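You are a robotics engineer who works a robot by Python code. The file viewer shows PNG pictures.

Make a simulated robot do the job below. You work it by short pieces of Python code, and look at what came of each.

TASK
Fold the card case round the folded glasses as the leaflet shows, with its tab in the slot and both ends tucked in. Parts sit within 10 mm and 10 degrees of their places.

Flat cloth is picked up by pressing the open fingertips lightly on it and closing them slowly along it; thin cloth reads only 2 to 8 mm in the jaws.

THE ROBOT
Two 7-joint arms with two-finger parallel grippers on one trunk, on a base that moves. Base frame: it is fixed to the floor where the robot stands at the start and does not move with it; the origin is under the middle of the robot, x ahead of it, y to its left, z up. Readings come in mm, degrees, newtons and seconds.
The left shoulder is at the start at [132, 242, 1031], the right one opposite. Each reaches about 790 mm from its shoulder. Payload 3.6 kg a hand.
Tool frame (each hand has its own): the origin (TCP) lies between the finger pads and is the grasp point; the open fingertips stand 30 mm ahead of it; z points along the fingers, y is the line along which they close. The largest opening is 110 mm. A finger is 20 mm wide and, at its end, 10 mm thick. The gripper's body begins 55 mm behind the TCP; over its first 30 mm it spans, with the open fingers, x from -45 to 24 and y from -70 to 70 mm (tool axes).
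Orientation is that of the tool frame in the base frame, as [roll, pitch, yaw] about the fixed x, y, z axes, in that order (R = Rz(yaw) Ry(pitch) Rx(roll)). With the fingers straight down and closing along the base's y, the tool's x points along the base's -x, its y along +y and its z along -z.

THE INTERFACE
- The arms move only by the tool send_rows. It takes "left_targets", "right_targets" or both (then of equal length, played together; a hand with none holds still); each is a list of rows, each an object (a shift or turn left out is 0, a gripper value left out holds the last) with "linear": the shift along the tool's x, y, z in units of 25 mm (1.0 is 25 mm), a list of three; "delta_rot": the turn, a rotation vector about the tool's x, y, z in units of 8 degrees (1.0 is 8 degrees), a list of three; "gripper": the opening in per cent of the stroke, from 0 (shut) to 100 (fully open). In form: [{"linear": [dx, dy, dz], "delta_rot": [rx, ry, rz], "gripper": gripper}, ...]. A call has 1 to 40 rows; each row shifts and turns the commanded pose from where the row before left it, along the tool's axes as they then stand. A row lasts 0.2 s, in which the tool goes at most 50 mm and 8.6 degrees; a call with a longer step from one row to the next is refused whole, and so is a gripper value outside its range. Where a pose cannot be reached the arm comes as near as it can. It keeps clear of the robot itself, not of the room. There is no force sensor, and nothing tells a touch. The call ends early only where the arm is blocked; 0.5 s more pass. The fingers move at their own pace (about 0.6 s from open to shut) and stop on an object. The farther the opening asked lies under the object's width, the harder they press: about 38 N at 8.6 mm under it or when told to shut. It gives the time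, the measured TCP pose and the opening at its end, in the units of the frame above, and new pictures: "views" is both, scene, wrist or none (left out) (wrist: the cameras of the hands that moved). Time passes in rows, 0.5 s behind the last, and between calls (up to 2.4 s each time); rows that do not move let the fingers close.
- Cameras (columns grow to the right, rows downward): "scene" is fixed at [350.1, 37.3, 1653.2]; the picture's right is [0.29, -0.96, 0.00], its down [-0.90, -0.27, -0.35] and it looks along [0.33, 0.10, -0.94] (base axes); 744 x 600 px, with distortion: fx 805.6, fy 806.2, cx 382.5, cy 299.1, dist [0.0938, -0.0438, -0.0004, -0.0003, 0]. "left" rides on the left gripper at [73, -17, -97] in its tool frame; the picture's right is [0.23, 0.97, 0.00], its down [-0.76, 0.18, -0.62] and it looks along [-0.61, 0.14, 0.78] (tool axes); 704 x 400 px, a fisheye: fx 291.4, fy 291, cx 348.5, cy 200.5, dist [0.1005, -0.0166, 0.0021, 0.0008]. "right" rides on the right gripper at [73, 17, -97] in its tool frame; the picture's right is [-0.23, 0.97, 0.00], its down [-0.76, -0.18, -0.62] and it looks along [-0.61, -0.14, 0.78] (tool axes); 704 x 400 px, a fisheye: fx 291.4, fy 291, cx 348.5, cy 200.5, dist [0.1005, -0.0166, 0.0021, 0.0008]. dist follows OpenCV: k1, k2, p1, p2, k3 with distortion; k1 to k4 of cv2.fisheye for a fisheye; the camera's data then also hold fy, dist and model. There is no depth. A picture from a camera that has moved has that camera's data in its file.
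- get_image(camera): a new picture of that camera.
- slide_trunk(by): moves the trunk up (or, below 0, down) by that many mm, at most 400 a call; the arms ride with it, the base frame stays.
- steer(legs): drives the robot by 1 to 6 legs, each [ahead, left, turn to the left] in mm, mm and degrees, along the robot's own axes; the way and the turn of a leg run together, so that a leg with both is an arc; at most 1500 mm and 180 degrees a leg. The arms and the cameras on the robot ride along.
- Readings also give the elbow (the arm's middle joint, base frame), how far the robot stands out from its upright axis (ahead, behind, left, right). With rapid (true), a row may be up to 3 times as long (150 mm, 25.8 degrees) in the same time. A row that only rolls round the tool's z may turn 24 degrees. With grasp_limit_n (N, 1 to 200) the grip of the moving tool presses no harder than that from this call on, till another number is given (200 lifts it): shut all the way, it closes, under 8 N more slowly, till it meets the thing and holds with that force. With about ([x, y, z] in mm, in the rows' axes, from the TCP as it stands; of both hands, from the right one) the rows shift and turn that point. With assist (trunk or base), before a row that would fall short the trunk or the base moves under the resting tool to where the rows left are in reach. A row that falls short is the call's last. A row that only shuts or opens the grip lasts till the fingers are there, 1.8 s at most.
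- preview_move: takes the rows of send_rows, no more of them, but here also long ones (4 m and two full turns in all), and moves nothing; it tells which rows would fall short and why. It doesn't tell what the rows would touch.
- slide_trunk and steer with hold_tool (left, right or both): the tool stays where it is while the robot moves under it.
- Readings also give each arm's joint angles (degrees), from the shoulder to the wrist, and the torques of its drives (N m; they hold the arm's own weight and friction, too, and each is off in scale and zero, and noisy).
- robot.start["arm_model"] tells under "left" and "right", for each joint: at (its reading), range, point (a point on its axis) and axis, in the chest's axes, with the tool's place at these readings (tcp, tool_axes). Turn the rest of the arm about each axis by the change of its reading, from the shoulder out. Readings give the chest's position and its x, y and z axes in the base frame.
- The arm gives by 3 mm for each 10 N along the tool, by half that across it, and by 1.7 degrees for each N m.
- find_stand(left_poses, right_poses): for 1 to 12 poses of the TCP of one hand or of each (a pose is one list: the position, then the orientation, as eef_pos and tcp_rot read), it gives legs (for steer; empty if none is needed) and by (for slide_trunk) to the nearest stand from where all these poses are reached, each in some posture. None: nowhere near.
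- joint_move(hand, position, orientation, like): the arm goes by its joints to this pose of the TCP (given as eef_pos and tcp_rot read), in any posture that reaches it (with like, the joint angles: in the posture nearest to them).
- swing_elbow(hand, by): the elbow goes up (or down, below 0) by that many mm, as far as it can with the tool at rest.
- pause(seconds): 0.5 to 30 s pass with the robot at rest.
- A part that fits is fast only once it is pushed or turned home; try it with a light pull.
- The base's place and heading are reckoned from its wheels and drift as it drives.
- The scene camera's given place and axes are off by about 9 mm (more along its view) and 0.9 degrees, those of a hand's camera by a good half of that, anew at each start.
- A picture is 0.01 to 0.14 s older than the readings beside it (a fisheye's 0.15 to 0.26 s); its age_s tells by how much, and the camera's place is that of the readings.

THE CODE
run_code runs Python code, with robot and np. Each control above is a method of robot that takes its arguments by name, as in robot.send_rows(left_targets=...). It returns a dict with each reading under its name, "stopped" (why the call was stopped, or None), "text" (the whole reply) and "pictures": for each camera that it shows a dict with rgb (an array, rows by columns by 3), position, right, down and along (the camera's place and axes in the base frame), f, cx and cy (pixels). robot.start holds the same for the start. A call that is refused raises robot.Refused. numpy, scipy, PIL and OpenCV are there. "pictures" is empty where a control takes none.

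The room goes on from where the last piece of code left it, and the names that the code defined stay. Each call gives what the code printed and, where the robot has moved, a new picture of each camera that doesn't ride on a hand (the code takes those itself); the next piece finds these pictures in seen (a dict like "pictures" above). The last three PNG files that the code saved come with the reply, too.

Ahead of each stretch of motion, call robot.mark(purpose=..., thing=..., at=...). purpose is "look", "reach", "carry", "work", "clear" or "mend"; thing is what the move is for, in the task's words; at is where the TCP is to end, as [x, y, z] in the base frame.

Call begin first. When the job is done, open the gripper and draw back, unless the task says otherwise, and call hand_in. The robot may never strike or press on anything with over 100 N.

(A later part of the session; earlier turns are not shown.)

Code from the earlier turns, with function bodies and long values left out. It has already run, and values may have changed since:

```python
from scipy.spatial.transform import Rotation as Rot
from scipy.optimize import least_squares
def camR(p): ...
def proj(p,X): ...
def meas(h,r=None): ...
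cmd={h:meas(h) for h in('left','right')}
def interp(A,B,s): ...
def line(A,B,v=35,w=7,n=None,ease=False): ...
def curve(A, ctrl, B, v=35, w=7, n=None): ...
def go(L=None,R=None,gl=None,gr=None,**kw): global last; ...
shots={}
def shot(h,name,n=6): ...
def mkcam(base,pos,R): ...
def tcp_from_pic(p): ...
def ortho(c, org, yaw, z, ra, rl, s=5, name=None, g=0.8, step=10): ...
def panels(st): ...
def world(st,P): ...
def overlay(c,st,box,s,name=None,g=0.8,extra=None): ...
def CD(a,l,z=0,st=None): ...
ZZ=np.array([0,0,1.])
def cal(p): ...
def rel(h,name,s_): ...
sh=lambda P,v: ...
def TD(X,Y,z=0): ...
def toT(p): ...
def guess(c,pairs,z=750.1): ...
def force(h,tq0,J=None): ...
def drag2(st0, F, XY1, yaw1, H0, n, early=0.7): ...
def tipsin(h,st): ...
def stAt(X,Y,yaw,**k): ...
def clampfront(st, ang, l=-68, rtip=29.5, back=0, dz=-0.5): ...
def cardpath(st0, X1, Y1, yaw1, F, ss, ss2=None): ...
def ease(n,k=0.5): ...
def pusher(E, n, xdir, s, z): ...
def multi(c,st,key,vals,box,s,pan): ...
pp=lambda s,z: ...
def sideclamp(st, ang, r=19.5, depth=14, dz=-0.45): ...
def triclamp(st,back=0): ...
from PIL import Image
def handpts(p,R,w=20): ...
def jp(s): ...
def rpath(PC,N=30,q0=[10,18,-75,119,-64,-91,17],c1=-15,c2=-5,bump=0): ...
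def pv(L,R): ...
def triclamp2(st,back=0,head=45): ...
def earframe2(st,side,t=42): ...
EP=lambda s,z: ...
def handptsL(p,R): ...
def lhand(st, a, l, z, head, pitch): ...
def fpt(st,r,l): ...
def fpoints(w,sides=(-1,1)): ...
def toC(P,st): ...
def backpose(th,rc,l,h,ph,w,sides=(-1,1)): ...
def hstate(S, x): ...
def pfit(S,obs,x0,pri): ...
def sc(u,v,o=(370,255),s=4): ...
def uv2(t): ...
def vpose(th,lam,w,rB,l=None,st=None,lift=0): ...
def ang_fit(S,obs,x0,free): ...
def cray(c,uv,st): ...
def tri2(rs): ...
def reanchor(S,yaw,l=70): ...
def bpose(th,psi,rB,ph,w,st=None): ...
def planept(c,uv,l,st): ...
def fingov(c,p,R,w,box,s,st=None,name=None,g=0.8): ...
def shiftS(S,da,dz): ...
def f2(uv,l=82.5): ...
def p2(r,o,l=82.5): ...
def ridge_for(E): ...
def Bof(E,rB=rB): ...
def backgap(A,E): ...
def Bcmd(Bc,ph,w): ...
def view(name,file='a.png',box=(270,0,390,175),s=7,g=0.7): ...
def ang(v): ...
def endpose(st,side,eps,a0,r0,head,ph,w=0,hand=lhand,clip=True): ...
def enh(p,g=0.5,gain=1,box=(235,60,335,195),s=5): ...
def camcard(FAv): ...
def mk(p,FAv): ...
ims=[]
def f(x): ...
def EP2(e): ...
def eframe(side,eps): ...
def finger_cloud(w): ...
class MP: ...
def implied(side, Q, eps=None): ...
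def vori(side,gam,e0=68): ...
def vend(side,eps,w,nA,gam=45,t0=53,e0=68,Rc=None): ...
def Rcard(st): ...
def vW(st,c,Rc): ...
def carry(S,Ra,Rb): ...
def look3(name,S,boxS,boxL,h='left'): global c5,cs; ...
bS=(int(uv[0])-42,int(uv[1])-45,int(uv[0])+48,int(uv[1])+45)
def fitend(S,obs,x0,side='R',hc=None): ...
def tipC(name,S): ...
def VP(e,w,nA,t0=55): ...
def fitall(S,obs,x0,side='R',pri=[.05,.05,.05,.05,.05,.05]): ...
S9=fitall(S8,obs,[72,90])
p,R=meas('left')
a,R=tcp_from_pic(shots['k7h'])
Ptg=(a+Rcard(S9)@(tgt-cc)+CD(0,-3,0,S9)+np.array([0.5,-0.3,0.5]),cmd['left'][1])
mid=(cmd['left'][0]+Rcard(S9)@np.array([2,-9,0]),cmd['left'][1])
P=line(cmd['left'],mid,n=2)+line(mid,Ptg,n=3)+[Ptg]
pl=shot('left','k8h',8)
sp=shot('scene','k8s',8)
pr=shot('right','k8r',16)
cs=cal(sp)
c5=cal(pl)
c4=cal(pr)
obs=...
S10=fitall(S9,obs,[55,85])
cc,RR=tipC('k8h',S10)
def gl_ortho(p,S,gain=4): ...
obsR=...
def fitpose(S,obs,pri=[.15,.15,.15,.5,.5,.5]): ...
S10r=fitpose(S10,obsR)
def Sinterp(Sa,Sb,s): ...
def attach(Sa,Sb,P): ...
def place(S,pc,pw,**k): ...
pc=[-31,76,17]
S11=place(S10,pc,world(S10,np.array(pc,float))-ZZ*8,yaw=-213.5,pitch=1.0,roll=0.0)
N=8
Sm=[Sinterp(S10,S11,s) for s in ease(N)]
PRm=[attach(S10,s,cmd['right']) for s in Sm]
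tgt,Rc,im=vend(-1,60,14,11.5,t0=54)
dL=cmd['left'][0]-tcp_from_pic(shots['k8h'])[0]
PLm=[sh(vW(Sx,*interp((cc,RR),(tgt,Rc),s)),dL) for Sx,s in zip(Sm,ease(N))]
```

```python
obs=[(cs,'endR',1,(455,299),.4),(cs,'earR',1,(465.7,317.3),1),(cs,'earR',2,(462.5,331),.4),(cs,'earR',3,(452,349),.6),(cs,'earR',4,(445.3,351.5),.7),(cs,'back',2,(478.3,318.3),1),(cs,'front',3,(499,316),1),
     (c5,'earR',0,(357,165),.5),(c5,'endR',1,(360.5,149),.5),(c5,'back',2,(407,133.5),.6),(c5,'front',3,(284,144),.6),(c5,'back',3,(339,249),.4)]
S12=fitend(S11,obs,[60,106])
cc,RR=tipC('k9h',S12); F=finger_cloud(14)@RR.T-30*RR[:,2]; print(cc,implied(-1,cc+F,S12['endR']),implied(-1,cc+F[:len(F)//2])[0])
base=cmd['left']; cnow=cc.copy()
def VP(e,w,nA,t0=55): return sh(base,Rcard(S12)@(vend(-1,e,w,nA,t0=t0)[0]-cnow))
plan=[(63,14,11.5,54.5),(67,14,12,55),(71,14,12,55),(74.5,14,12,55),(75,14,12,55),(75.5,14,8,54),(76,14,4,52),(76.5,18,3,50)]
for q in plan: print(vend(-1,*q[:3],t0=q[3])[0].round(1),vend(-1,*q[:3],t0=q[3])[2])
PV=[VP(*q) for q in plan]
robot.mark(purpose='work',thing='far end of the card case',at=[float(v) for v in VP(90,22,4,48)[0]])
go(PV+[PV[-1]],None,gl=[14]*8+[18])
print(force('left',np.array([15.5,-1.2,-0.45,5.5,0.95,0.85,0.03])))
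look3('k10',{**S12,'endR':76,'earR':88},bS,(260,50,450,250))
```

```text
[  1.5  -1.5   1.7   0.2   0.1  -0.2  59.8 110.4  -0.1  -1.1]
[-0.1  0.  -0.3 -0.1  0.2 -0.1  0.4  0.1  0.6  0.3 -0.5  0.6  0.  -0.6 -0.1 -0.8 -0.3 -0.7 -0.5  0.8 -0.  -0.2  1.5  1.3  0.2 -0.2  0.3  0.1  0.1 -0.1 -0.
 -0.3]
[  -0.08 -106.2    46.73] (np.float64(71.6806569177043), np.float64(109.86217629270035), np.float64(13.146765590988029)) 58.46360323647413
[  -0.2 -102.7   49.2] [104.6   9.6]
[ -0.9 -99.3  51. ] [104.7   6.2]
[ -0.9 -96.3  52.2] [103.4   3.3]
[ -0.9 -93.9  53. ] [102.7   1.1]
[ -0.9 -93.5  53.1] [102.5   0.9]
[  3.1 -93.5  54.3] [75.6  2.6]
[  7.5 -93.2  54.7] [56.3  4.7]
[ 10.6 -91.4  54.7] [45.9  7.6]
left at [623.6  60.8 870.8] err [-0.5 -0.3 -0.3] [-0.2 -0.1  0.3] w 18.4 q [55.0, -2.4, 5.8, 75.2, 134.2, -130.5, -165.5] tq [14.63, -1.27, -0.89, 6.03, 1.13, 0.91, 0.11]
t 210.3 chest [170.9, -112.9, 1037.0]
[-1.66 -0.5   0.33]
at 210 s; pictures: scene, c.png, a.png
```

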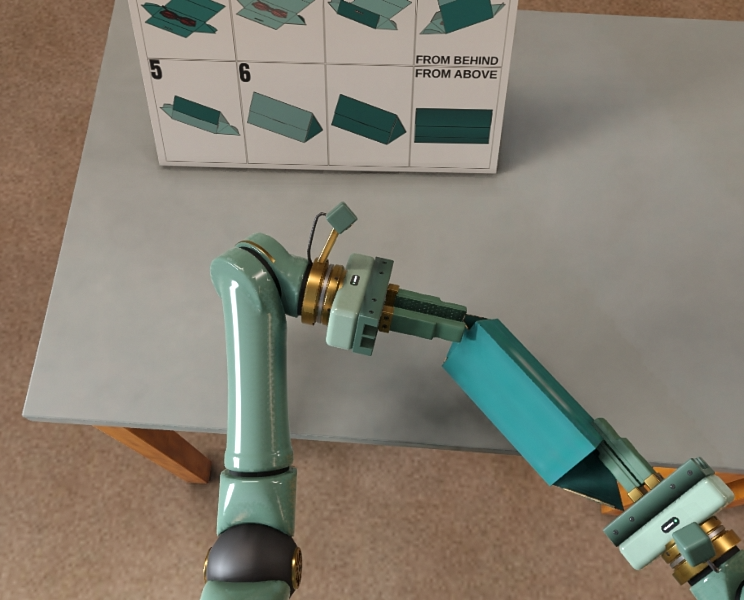

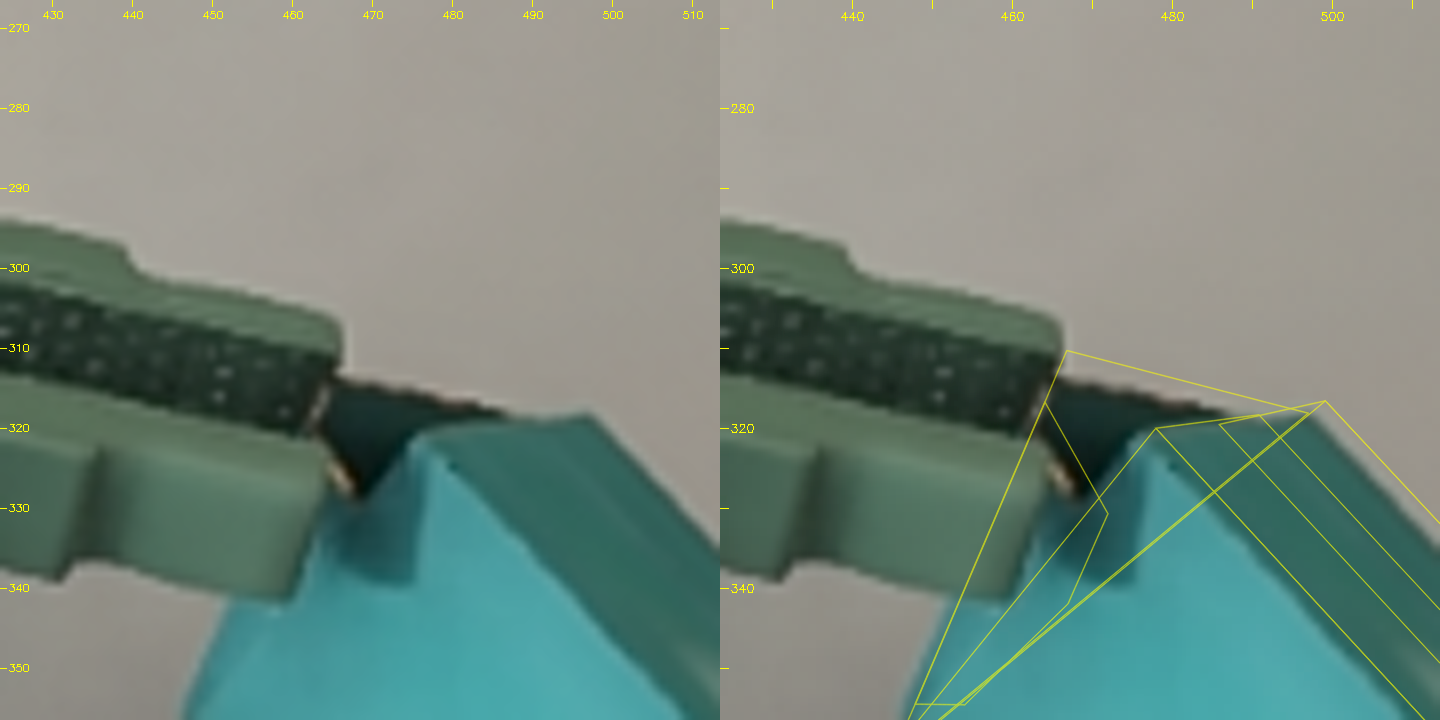

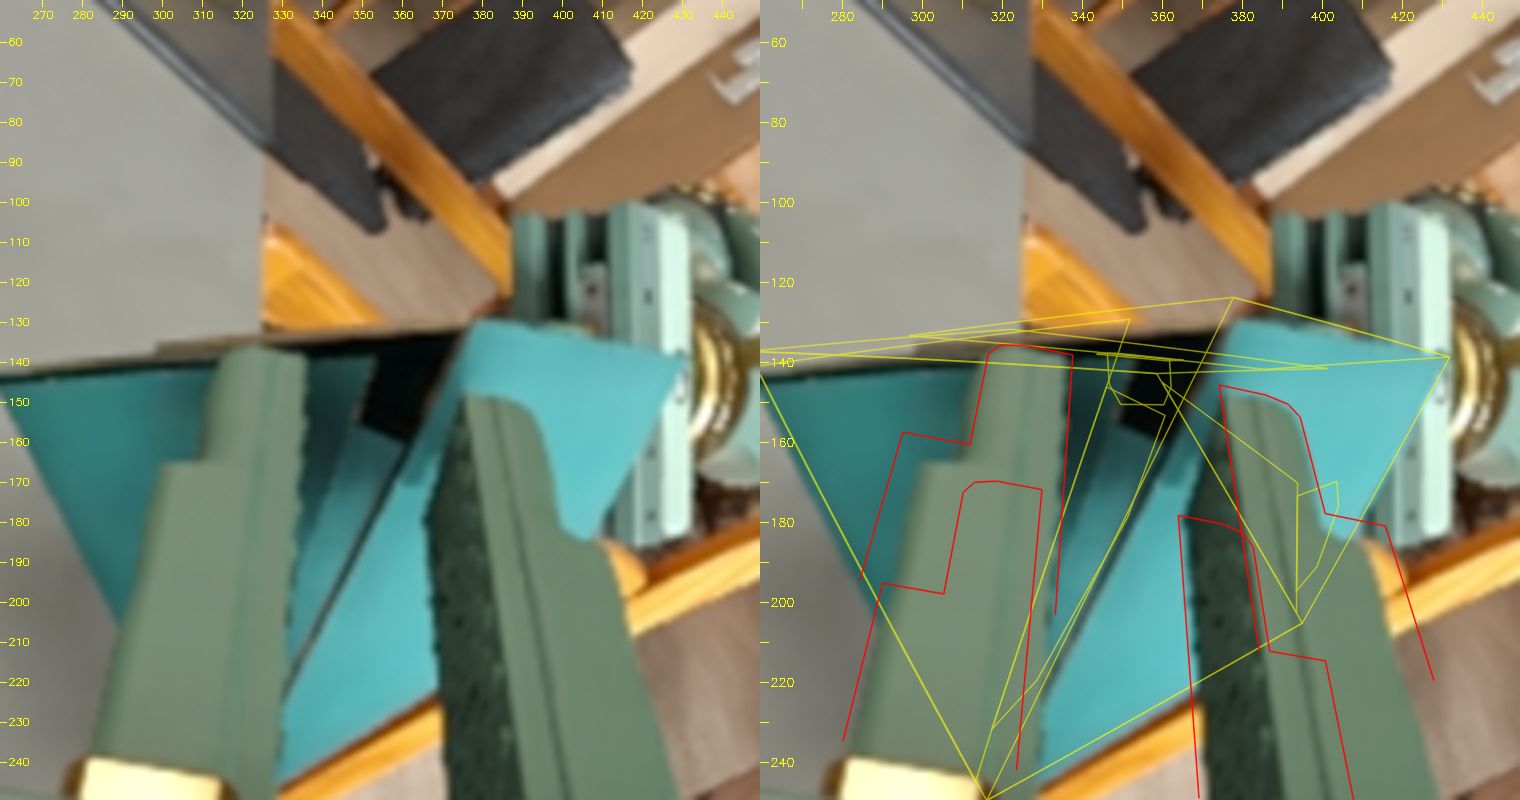

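```python
plan=[(80,18,2.5,49),(83.5,18,2.5,48),(87,18,2.5,48),(90,18,2.5,48)]
for q in plan: print(vend(-1,*q[:3],t0=q[3])[0].round(1),vend(-1,*q[:3],t0=q[3])[2])
PV=[VP(*q) for q in plan]
go(PV+[PV[-1]],None,gl=18)
print(force('left',np.array([15.5,-1.2,-0.45,5.5,0.95,0.85,0.03])))
look3('k11',{**S12,'endR':90,'earR':88},bS,(230,50,420,250))
```

```text
[ 11.5 -88.8  54.8] [40.6  8.1]
[ 12.  -86.2  54.4] [38.6  8.1]
[ 12.  -83.7  54.8] [36.2  6.2]
[ 12.  -81.5  55. ] [33.3  4.8]
left at [618.8  53.5 869.5] err [ 1.3 -0.1 -1.8] [-0.2 -0.1  0.4] w 18.4 q [53.6, -3.1, 5.4, 77.8, 133.4, -129.8, -164.8] tq [13.84, -2.55, -1.18, 5.76, 1.11, 0.76, 0.11]
t 211.3 chest [170.8, -112.9, 1037.0]
[-2.33 -2.61 -0.31]
at 211 s; pictures: scene, c.png, a.png
```

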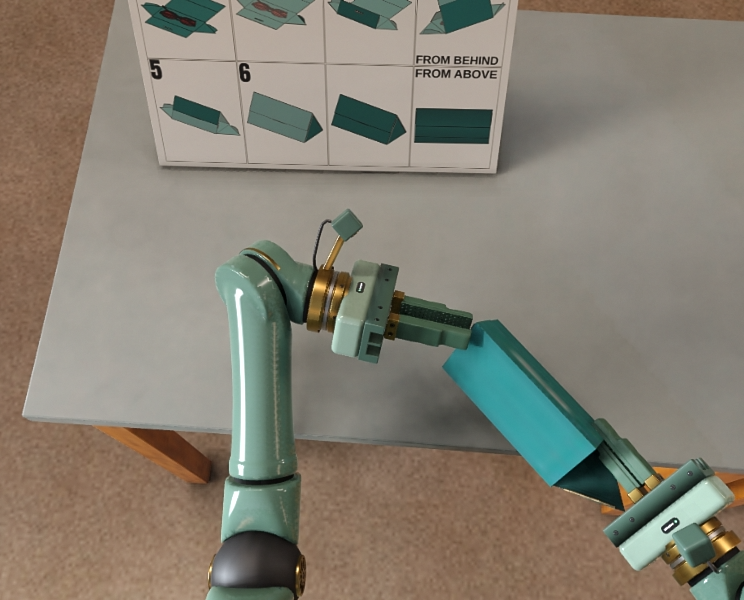

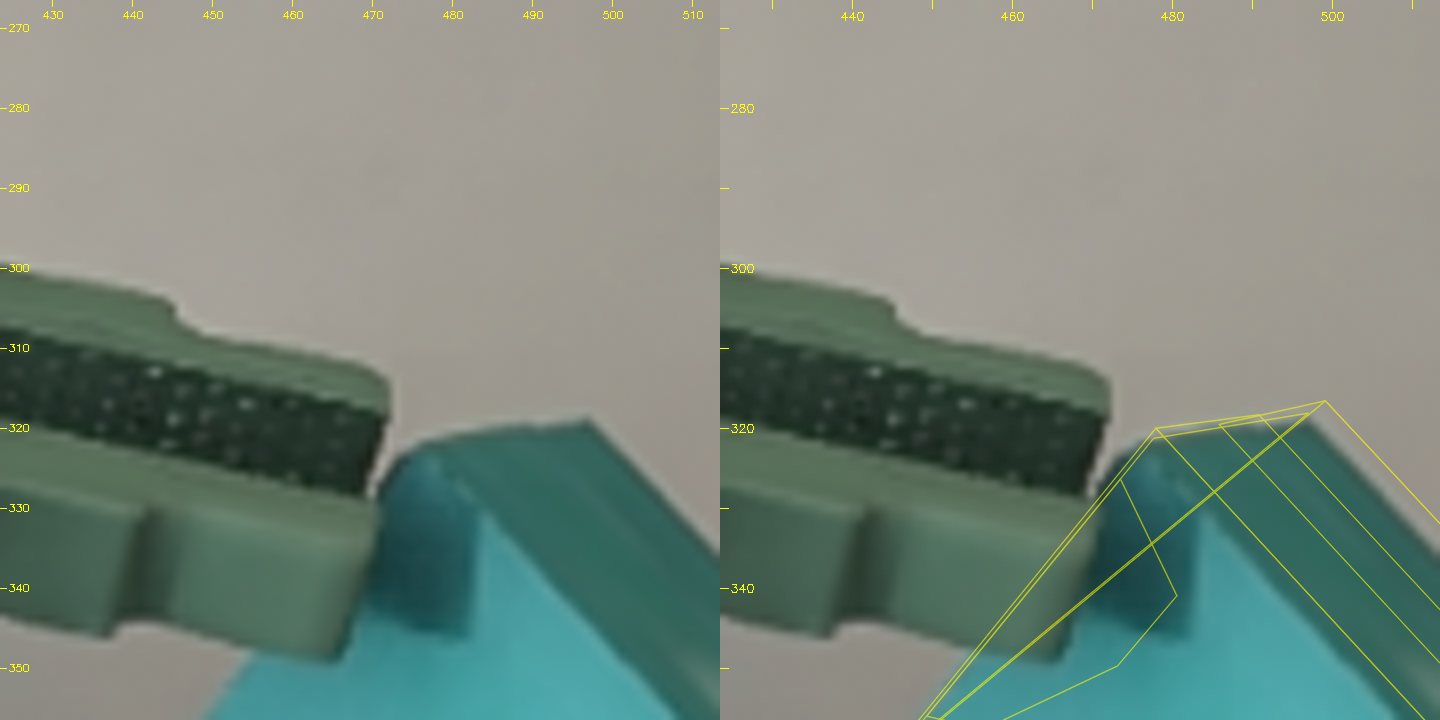

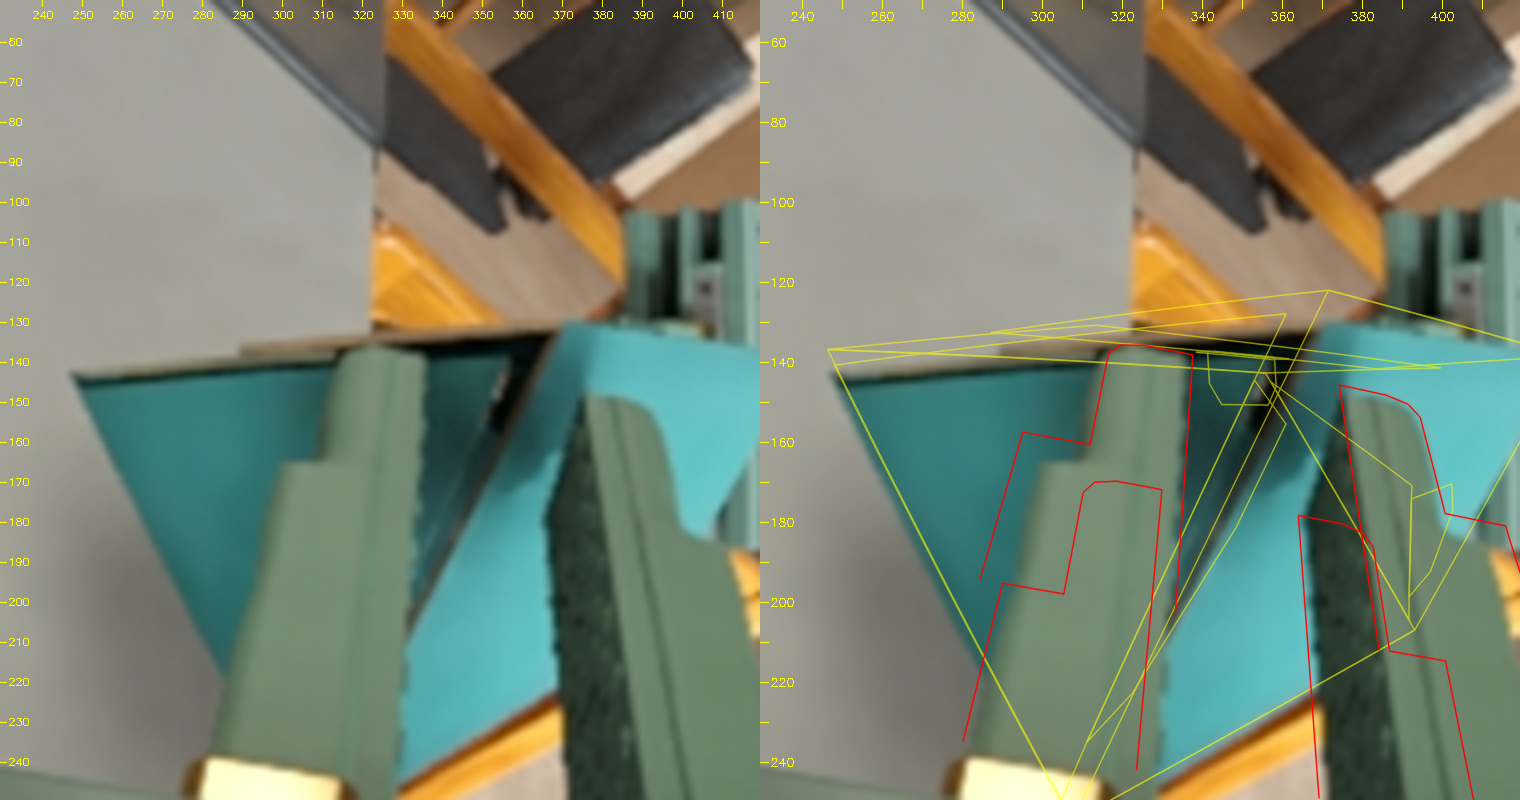

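```python
obs=[(cs,'back',2,(476.5,321),.7),(cs,'front',3,(496.7,318.3),1),(c5,'earR',0,(352.5,156.5),.6),(c5,'endR',1,(357,138.5),.6),(c5,'back',2,(370,130),.6),(c5,'front',3,(246.5,142.5),.6),(c5,'lid',4,(290,137),.5)]
S13=fitend(S12,obs,[87,87])
cc,RR=tipC('k11h',S13); F=finger_cloud(18)@RR.T-30*RR[:,2]; print(cc,implied(-1,cc+F[len(F)//2:],S13['endR']),implied(-1,cc+F[:len(F)//2]))
P=[sh(cmd['left'],Rcard(S13)@np.array([0,d,-0.2*d])) for d in (2,4)]
go(P+[P[-1]],None,gl=18)
print(force('left',np.array([15.5,-1.2,-0.45,5.5,0.95,0.85,0.03])))
look3('k12',{**S13,'endR':90,'earR':88},bS,(230,50,420,250))
```

```text
[    -2.3     -0.3     -1.8      0.9      0.4      0.7     87.5 -10863.3      0.      -1.6]
[-0.8  0.7  0.6 -0.3 -1.1 -1.7  0.8 -0.8  0.8  0.9  0.3  0.4 -1.2  1.5 -0.4 -0.  -0.3  0.5  0.4  0.4  0.  -0.5]
[  6.34 -82.56  55.96] (nan, np.float64(53.75974471164583), np.float64(3.563007295993401)) (np.float64(88.45748785691279), nan, np.float64(9.16823039200071))
left at [613.6  48.6 869.7] err [-1.7 -1.6 -0.9] [-0.2 -0.1  0.5] w 18.4 q [52.8, -3.5, 5.3, 79.0, 133.1, -129.5, -164.7] tq [13.65, -2.8, -1.45, 5.6, 1.07, 0.71, 0.04]
t 212.1 chest [170.9, -112.9, 1037.0]
[-2.34 -3.38 -0.62]
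at 212 s; pictures: scene, c.png, a.png
```

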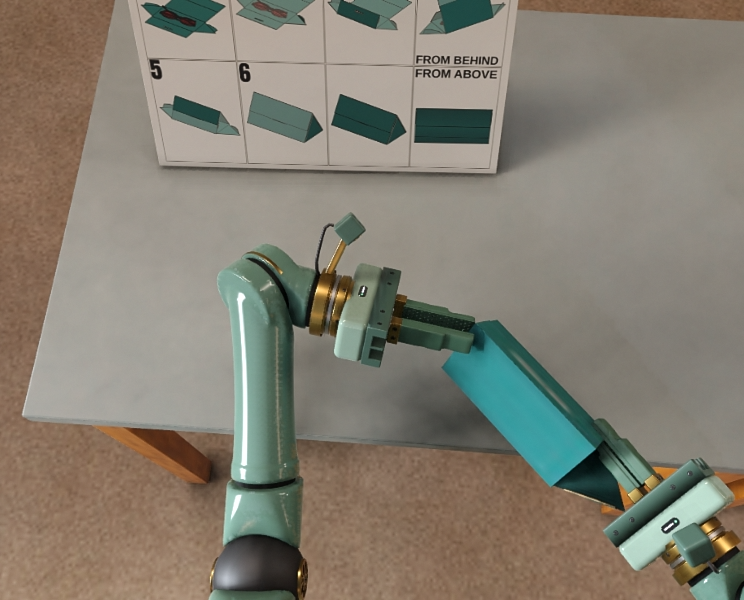

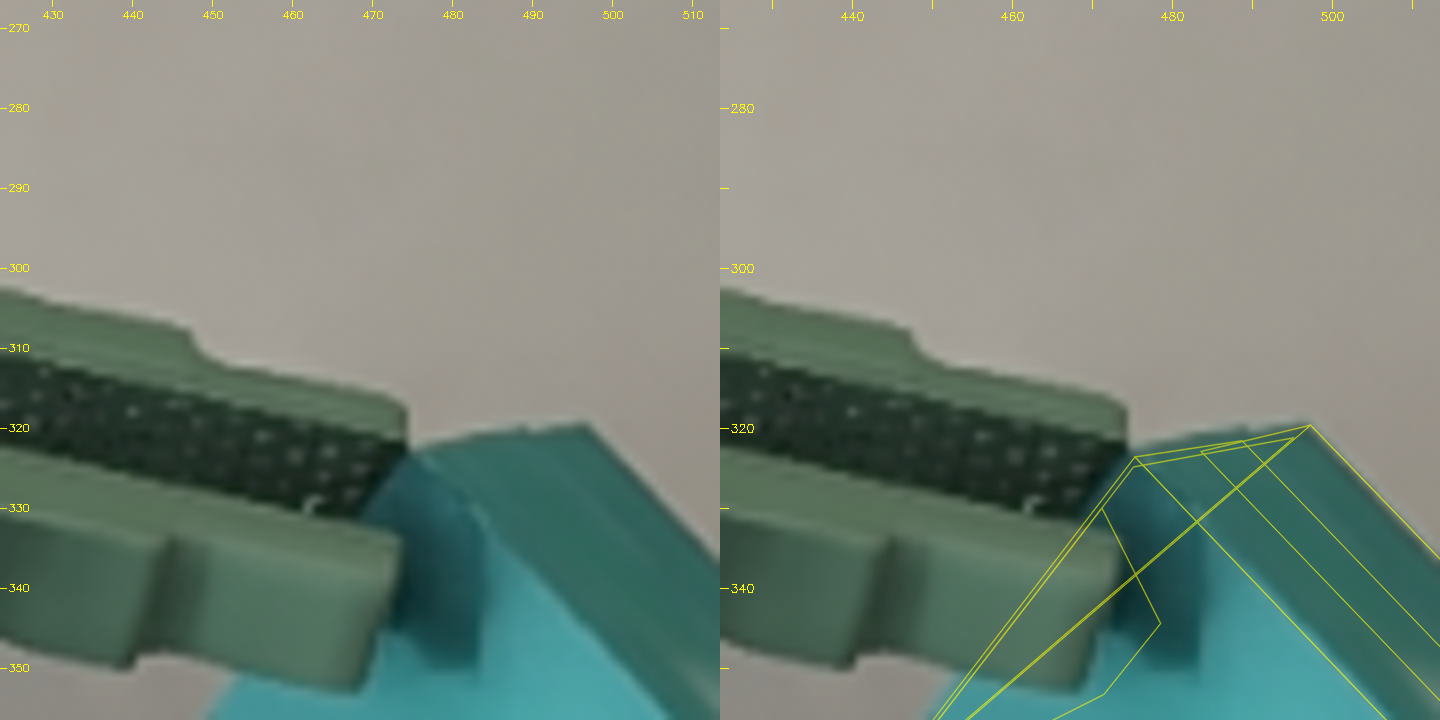

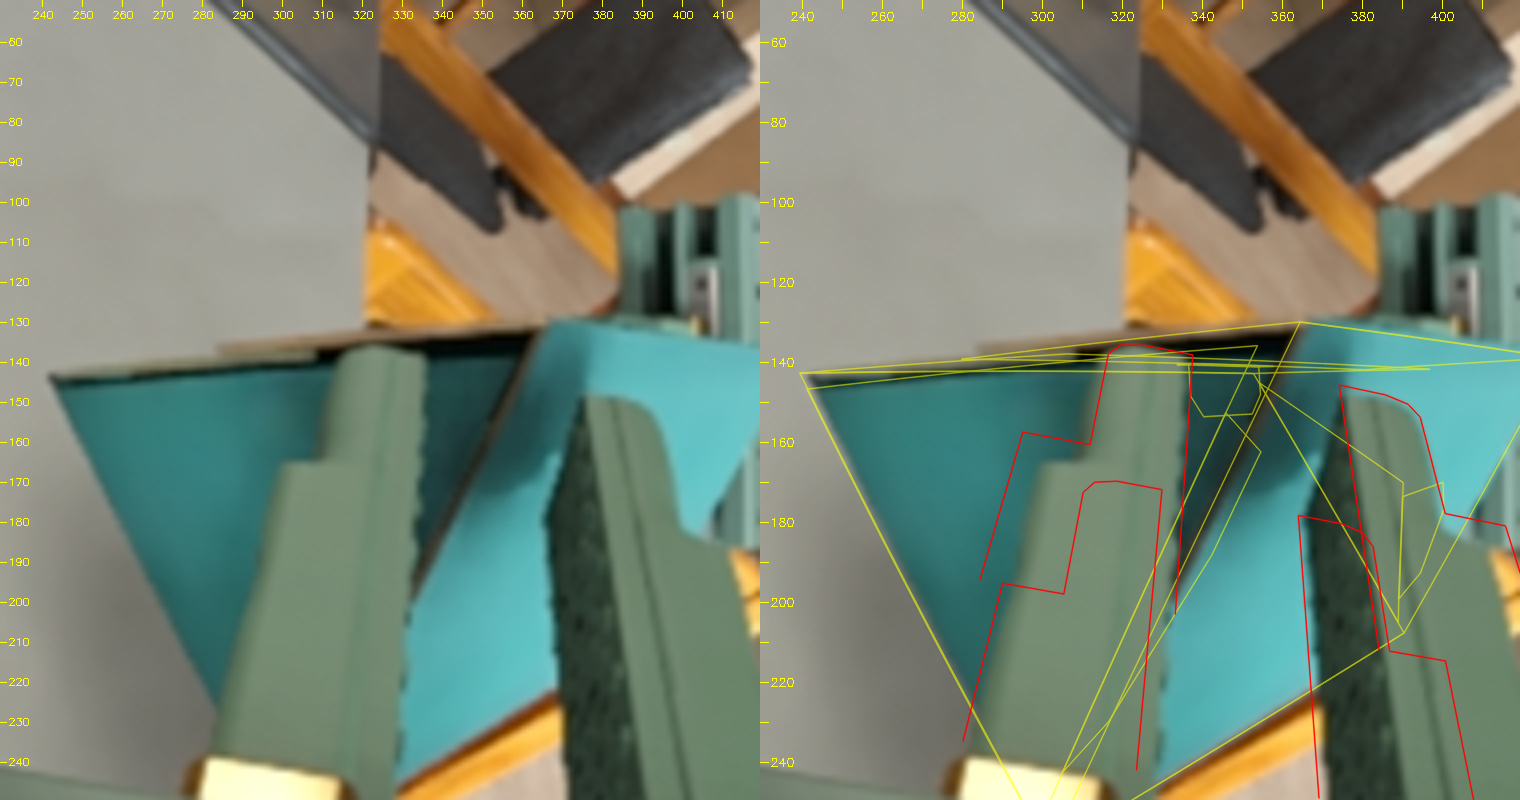

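```python
P=[sh(cmd['left'],Rcard(S13)@np.array([0,-d,0])) for d in (3.5,8)]
robot.mark(purpose='work',thing='far end of the card case',at=[float(v) for v in P[-1][0]])
go(P+[P[-1]],None,gl=18)
print(force('left',np.array([15.5,-1.2,-0.45,5.5,0.95,0.85,0.03])))
look3('k13',{**S13,'endR':90,'earR':88},bS,(230,50,420,250))
```

```text
left at [617.4  56.3 869.9] err [-2.2 -0.6 -0.6] [-0.3 -0.1  0.3] w 18.2 q [53.7, -2.7, 5.3, 77.3, 134.1, -130.0, -165.0] tq [14.76, -1.02, -0.58, 5.3, 0.89, 0.82, 0.01]
t 212.8 chest [170.9, -112.8, 1037.0]
[-0.28 -0.02 -0.49]
at 213 s; pictures: scene, c.png, a.png
```

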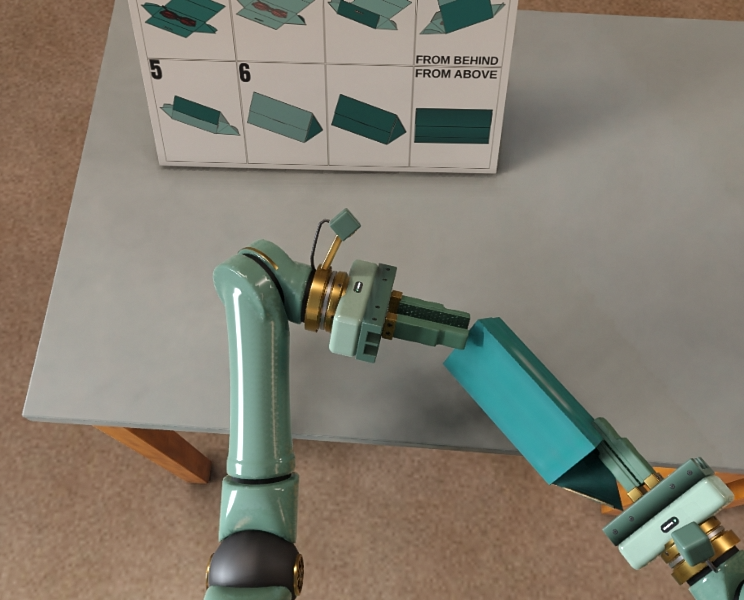

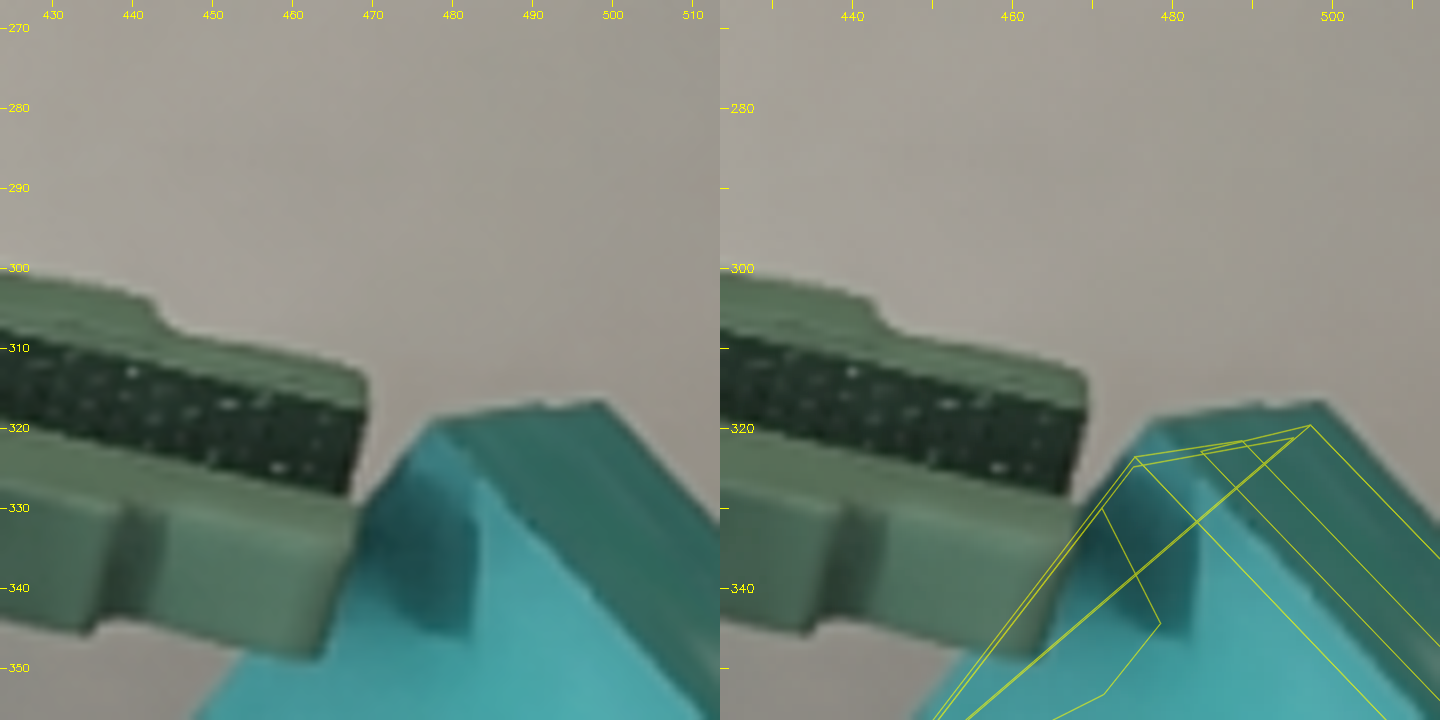

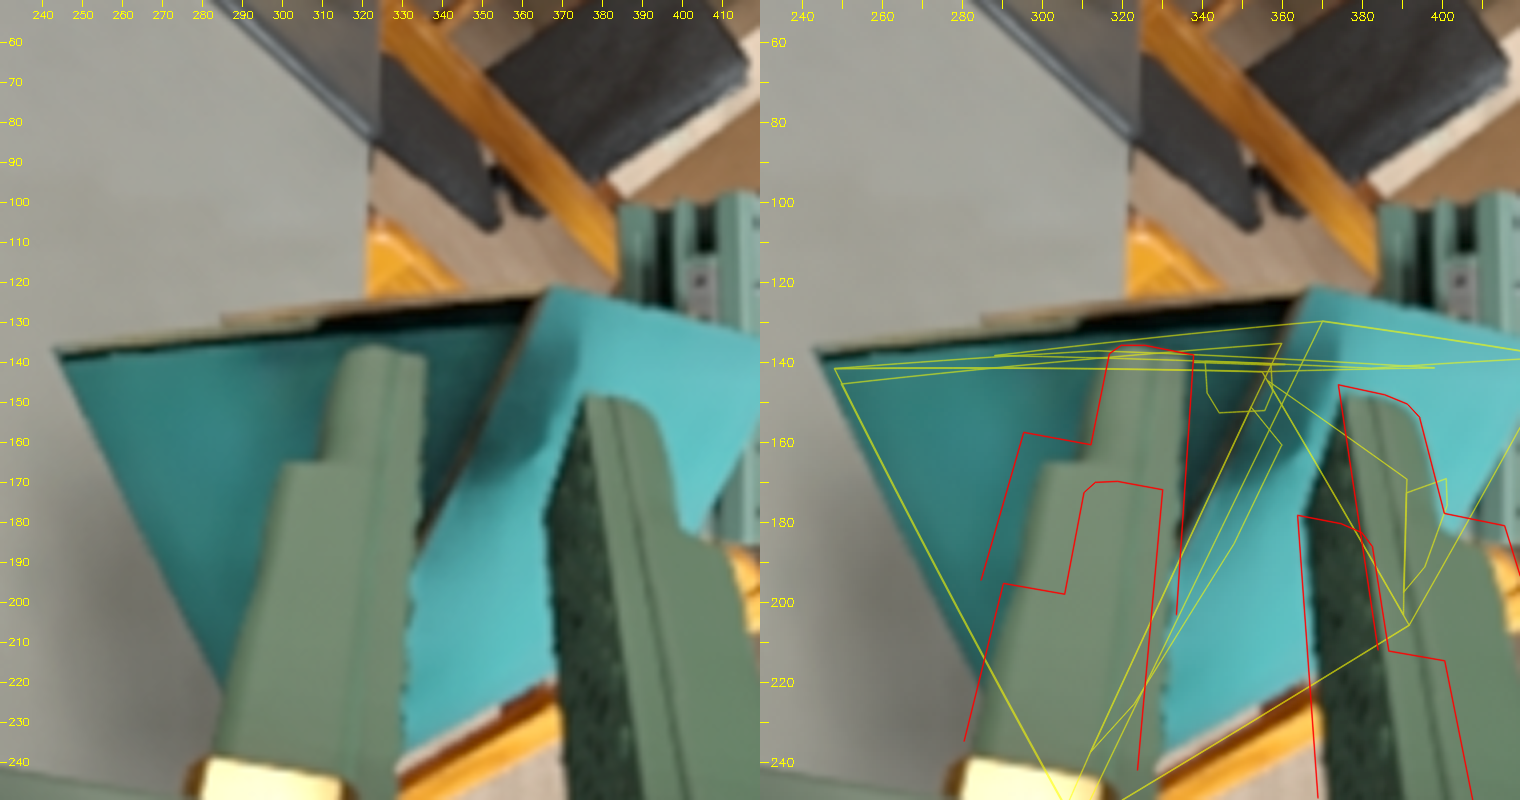

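```python
pr=shot('right','m1r',30); sp=shots['k13s']; cs=cal(sp); c4=cal(pr); c5=cal(shots['k13h'])
Image.fromarray(enh(sp,0.9,1,(430,300,640,520),5)).save('c.png')
Image.fromarray(enh(pr,0.55,2,(150,0,400,260),4)).save('b.png')
```

```text
at 213 s; pictures: c.png, b.png
```

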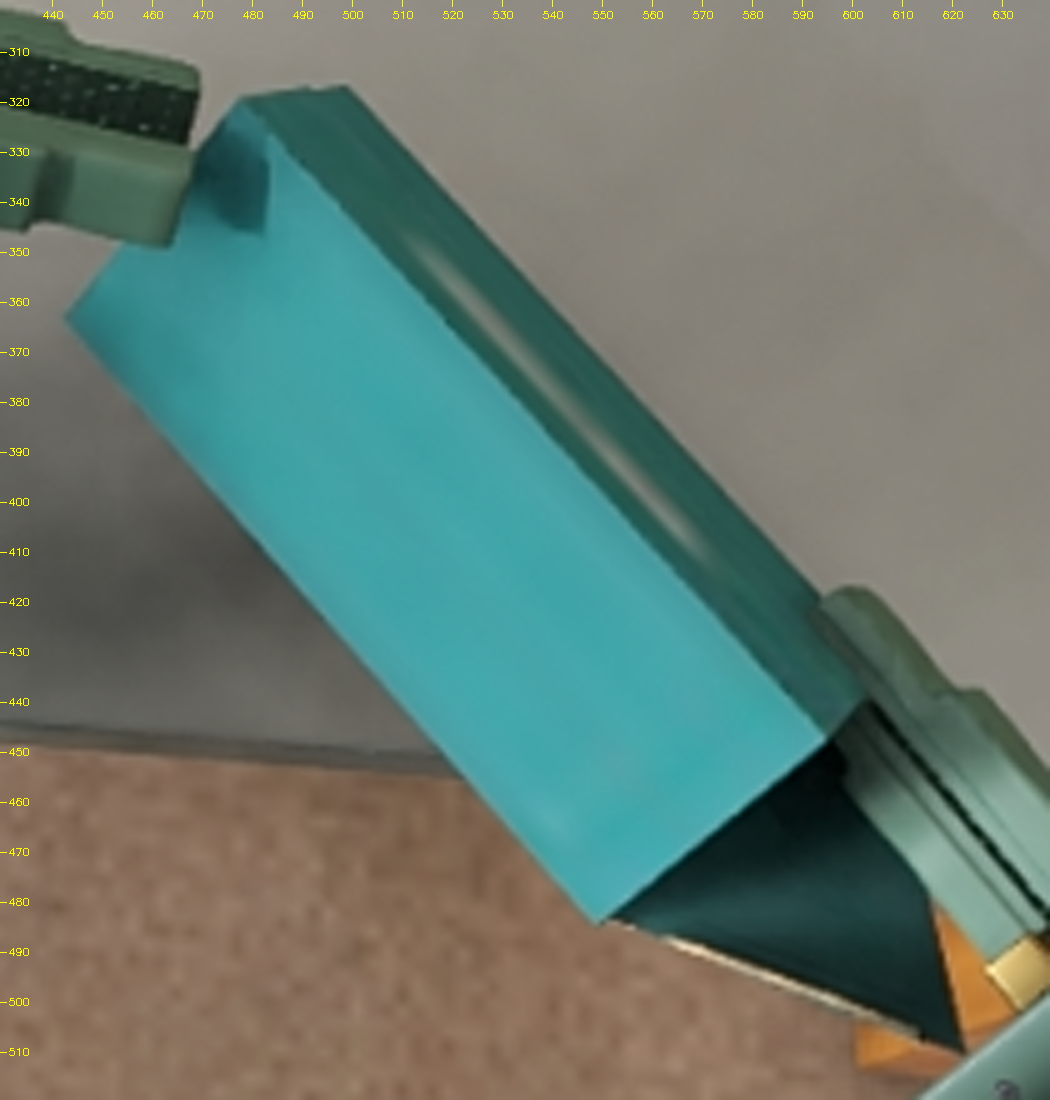

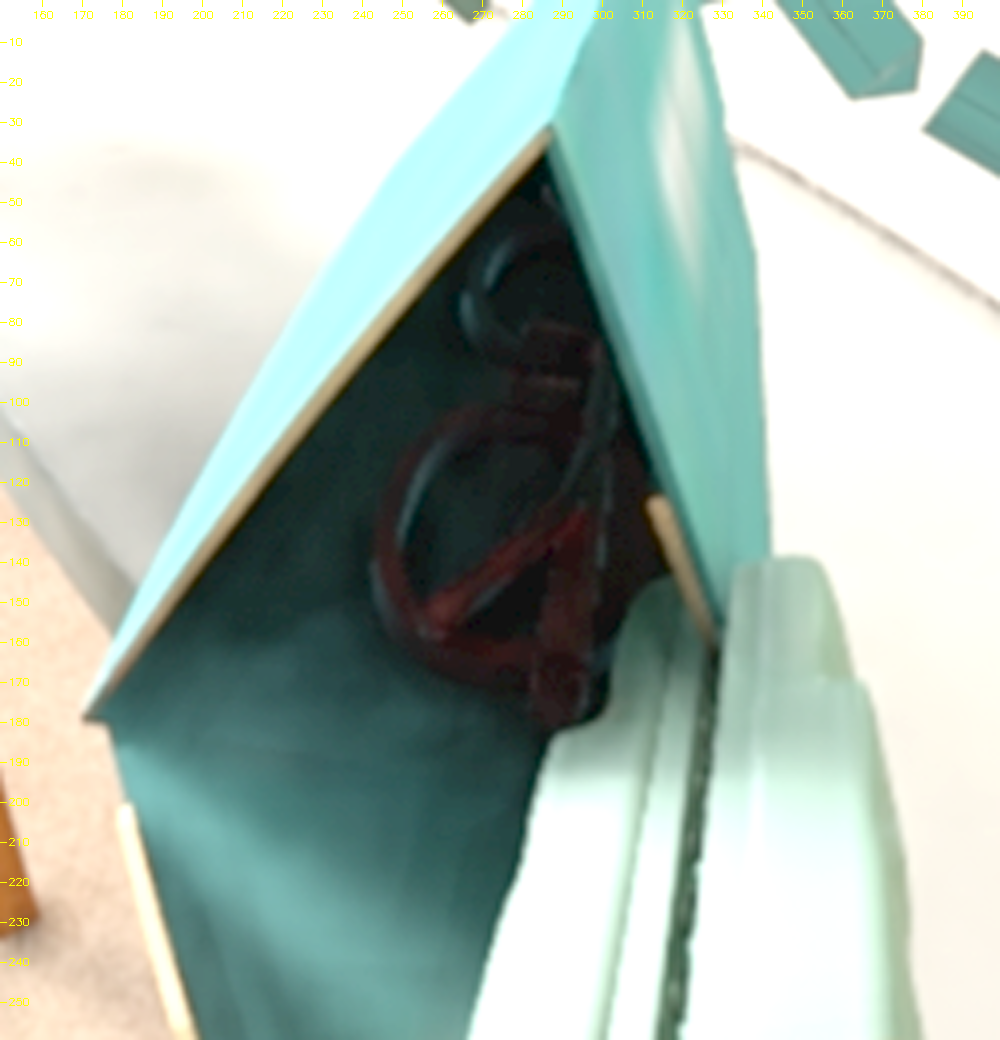

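```python
oc=c4; S13['earR']=88
obs=[(cs,'back',2,(477.7,318.5),1),(cs,'front',3,(498.7,316.3),1),(cs,'back',3,(442,363),1),(cs,'back',0,(549,484.5),1),(cs,'back',1,(594.5,447.5),1),
     (c5,'back',2,(367,121),.6),(c5,'front',3,(242.5,136),.6),
     (c4,'back',0,(170.5,178),.5),(c4,'back',1,(287.7,30),.5),(c4,'front',1,(313.2,123.5),.5),(c4,'front',3,(337.3,61),.3)]
S14=fitall(S12,obs,[93,88]); print({k:round(float(v),1) for k,v in S14.items()})
obsR=[(c4,'back',0,(170.5,178),1),(c4,'back',1,(287.7,30),1),(c4,'front',1,(313.2,123.5),1),(c4,'front',3,(337.3,61),.5)]
S14r=fitpose(S14,obsR)
Image.fromarray(np.vstack([gl_ortho(shots['k8r'],S10r),gl_ortho(pr,S14r,5)])).save('b.png')
print('near hinge',toT(world(S14,np.array([0,82.5,0.]))),'far',toT(world(S14,np.array([0,-82.5,0.]))))
a,R=tcp_from_pic(pr); print('pic-cmd',a-cmd['right'][0]); print(tipC('m1r',S14r))
```

```text
[ 1.   1.4 -1.1 -0.2 -0.1  0.2 93.  88.  -0.4 -0.5  0.  -0.1 -1.4 -0.1]
[-0.5  0.7 -0.1 -0.1 -0.  -0.2  0.1 -0.4  0.5 -0.1 -0.6 -0.1  0.9  0.1 -0.4 -0.7 -0.3  0.5  0.3 -0.2  1.   0.2  0.1  0.1 -0.1 -0.  -0.   0.  -0.2 -0.2  0.
 -0.1 -0.6 -0.   0.   0. ]
{'x': 586.9, 'y': -49.2, 'z': 814.1, 'yaw': -213.4, 'front': 121.6, 'back': 119.3, 'lid': 121.6, 'tab': 90.0, 'earR': 88.0, 'earL': 89.0, 'pitch': 1.1, 'roll': -0.0, 'endR': 93.0}
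[-0.9 -1.  -0.4  0.7  0.2  0.2] [-0.7 -0.1 -0.5  0.8  1.  -0.9  0.5  0.2 -0.1 -0.1 -0.1  0.4  0.1  0.1]
near hinge [-13.82 -82.65  63.97] far [105.35  31.47  64.08]
pic-cmd [ 2.35 -0.7   0.74]
(array([-31.4 ,  67.16,  15.03]), array([[ 0.5 , -0.86, -0.12],
       [-0.22,  0.01, -0.98],
       [ 0.84,  0.51, -0.18]]))
at 213 s; pictures: b.png
```

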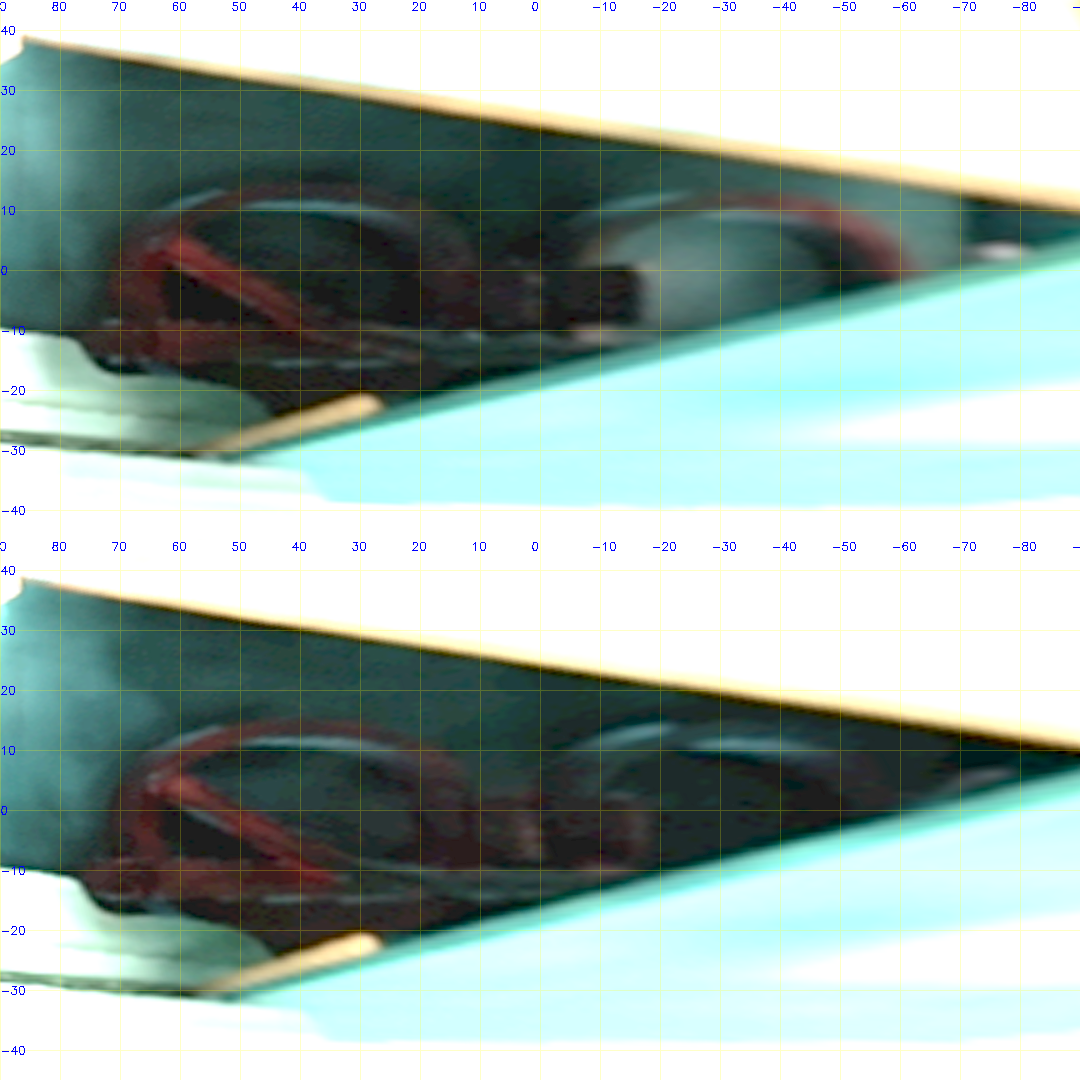

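```python
pc=[0,82.5,0]; pw=world(S14,np.array(pc,float)); pw[2]=750.9
S15=place(S14,pc,pw+TD(-2,0,0),pitch=0.3,roll=0.35)
RD=attach(S14,S15,cmd['right']); print(toT(RD[0]))
def bodypts(p,R):
    pts=[[x,y,z] for x in (-24,24) for y in np.linspace(-70,70,29) for z in (-55,-85)]+[[-45,y,z] for y in np.linspace(-35,35,15) for z in (-55,-85,-120)]+[[x,s*17.5,z] for x in(-10,10) for s in (-1,1) for z in (5,-20,-55)]
    return np.array([toT(p+R@v) for v in pts])
Q=bodypts(*RD); print('lowest over table',Q[Q[:,0]>-5][:,2].min(),'max X below top',Q[Q[:,2]<2][:,0].max())
R0=cmd['right']; L0=cmd['left']
PRm=[R0]*2+[attach(S14,Sinterp(S14,S15,s),R0) for s in ease(16,0.95)]
SLd={**S15,'pitch':0,'roll':0}; SLd=place(SLd,pc,world(S15,np.array(pc,float))+[1.0,0.5,0.3])
VH=lhand(SLd,0,42,46,-90,90); VU=sh(VH,ZZ*42)
PLm=curve(L0,[L0[0]-L0[1][:,2]*30+ZZ*15,VU[0]+CD(15,-70,45,SLd),VU[0]+ZZ*25],VU,n=22)+line(VU,VH,n=4,ease=True)+[VH]*2
print(max(np.degrees(Rot.from_matrix(a[1].T@b[1]).magnitude()) for a,b in zip(PLm[:-1],PLm[1:])))
PRm+=[PRm[-1]]*(len(PLm)-len(PRm))
for i in range(0,len(PLm),2):
    p,R=PLm[i]; Sx=Sinterp(S14,S15,ease(16,0.95)[min(15,max(0,i-2))] if i>1 else 0); F=toC(p+finger_cloud(18 if i<8 else 44)@R.T,Sx)
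    dd=np.maximum.reduce([(np.abs(F[:,0])*0.866+F[:,2]*0.5-36.5),np.abs(F[:,1])-83,-F[:,2]]).min(); print(i,toC(p+30*R[:,2],Sx).round(),round(dd,1))
print(pv(PLm,PRm))
```

```text
[  -8.77 -112.3    20.75]
lowest over table 20.656322756656436 max X below top -33.85367527287479
7.503878347432924
0 [ 14. -86.  57.] 5.3
2 [ 15. -83.  64.] 2.5
4 [ 11. -72.  72.] 0.0
6 [  6. -59.  82.] 0.6
8 [  2. -44.  92.] 1.7
10 [ -2. -28. 101.] 9.8
12 [ -4. -11. 108.] 17.2
14 [ -5.   6. 111.] 23.7
16 [ -4.  21. 109.] 27.6
18 [ -3.  33. 102.] 28.4
20 [-2. 40. 93.] 27.5
22 [-1. 41. 80.] 22.9
24 [-1. 41. 55.] 10.2
26 [-1. 41. 47.] 6.1
every row is in reach
at 213 s; pictures: scene
```

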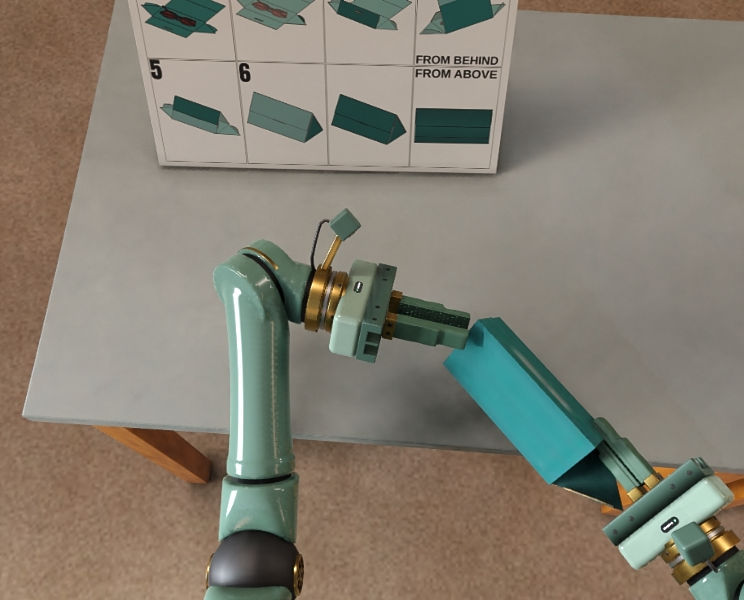

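```python
PLm=curve(L0,[L0[0]-L0[1][:,2]*60+ZZ*45,VU[0]+CD(20,-75,60,SLd),VU[0]+ZZ*25],VU,n=23)+line(VU,VH,n=4,ease=True)+[VH]*2
PRm=[R0]*1+[attach(S14,Sinterp(S14,S15,s),R0) for s in ease(16,0.95)]; PRm+=[PRm[-1]]*(len(PLm)-len(PRm))
GLs=[18]*6+[44]*(len(PLm)-6); out=[]
for i in range(len(PLm)):
    p,R=PLm[i]; Sx=Sinterp(S14,S15,ease(16,0.95)[min(15,i-1)] if i>0 else 0); F=toC(p+finger_cloud(GLs[i])@R.T,Sx)
    out.append(np.maximum.reduce([(np.abs(F[:,0])*0.866+F[:,2]*0.5-36.5),np.abs(F[:,1])-83,-F[:,2]]).min().round(1))
print(out); t_=pv(PLm,PRm); print(t_)
if min(out)>3.5 and t_.startswith('every'):
    robot.mark(purpose='carry',thing='card case',at=[float(v) for v in RD[0]])
    go(PLm,PRm,gl=GLs,gr=0)
    pl=shot('left','m2h',6); sp=shot('scene','m2s',4); pr=shot('right','m2r',30); cs=cal(sp); c5=cal(pl); c4=cal(pr)
    Image.fromarray(overlay(c5,S15,(150,0,550,300),3)).save('a.png')
    Image.fromarray(enh(pr,0.55,2,(150,0,400,260),4)).save('b.png')
```

```text
[np.float64(5.7), np.float64(9.7), np.float64(13.3), np.float64(15.1), np.float64(17.1), np.float64(18.3), np.float64(16.3), np.float64(17.2), np.float64(20.3), np.float64(23.2), np.float64(25.9), np.float64(28.1), np.float64(29.9), np.float64(31.4), np.float64(32.4), np.float64(32.9), np.float64(32.7), np.float64(32.0), np.float64(31.2), np.float64(30.2), np.float64(29.1), np.float64(28.0), np.float64(27.1), np.float64(22.9), np.float64(16.6), np.float64(10.2), np.float64(6.1), np.float64(6.1), np.float64(6.1)]
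every row is in reach
left at [562.  -86.9 826. ] err [-0.8 -2.8 -1.2] [-0.1 -0.  -0.2] w 44.4 q [89.6, -1.0, -70.8, 86.6, 120.9, -136.6, -3.7] tq [14.62, -2.46, 5.71, 2.58, 0.03, 0.1, 0.08]
right at [ 556.3 -145.2  770.9] err [3.4 0.6 0. ] [ 0.4  0.1 -0.1] w 0.9 q [28.2, 53.9, -53.9, 131.7, 140.1, 32.0, 31.9] tq [6.12, 3.65, 2.36, 4.16, -0.25, -0.36, -0.12]
t 218.7 chest [172.7, -112.8, 1036.2]
at 219 s; pictures: scene, a.png, b.png
```

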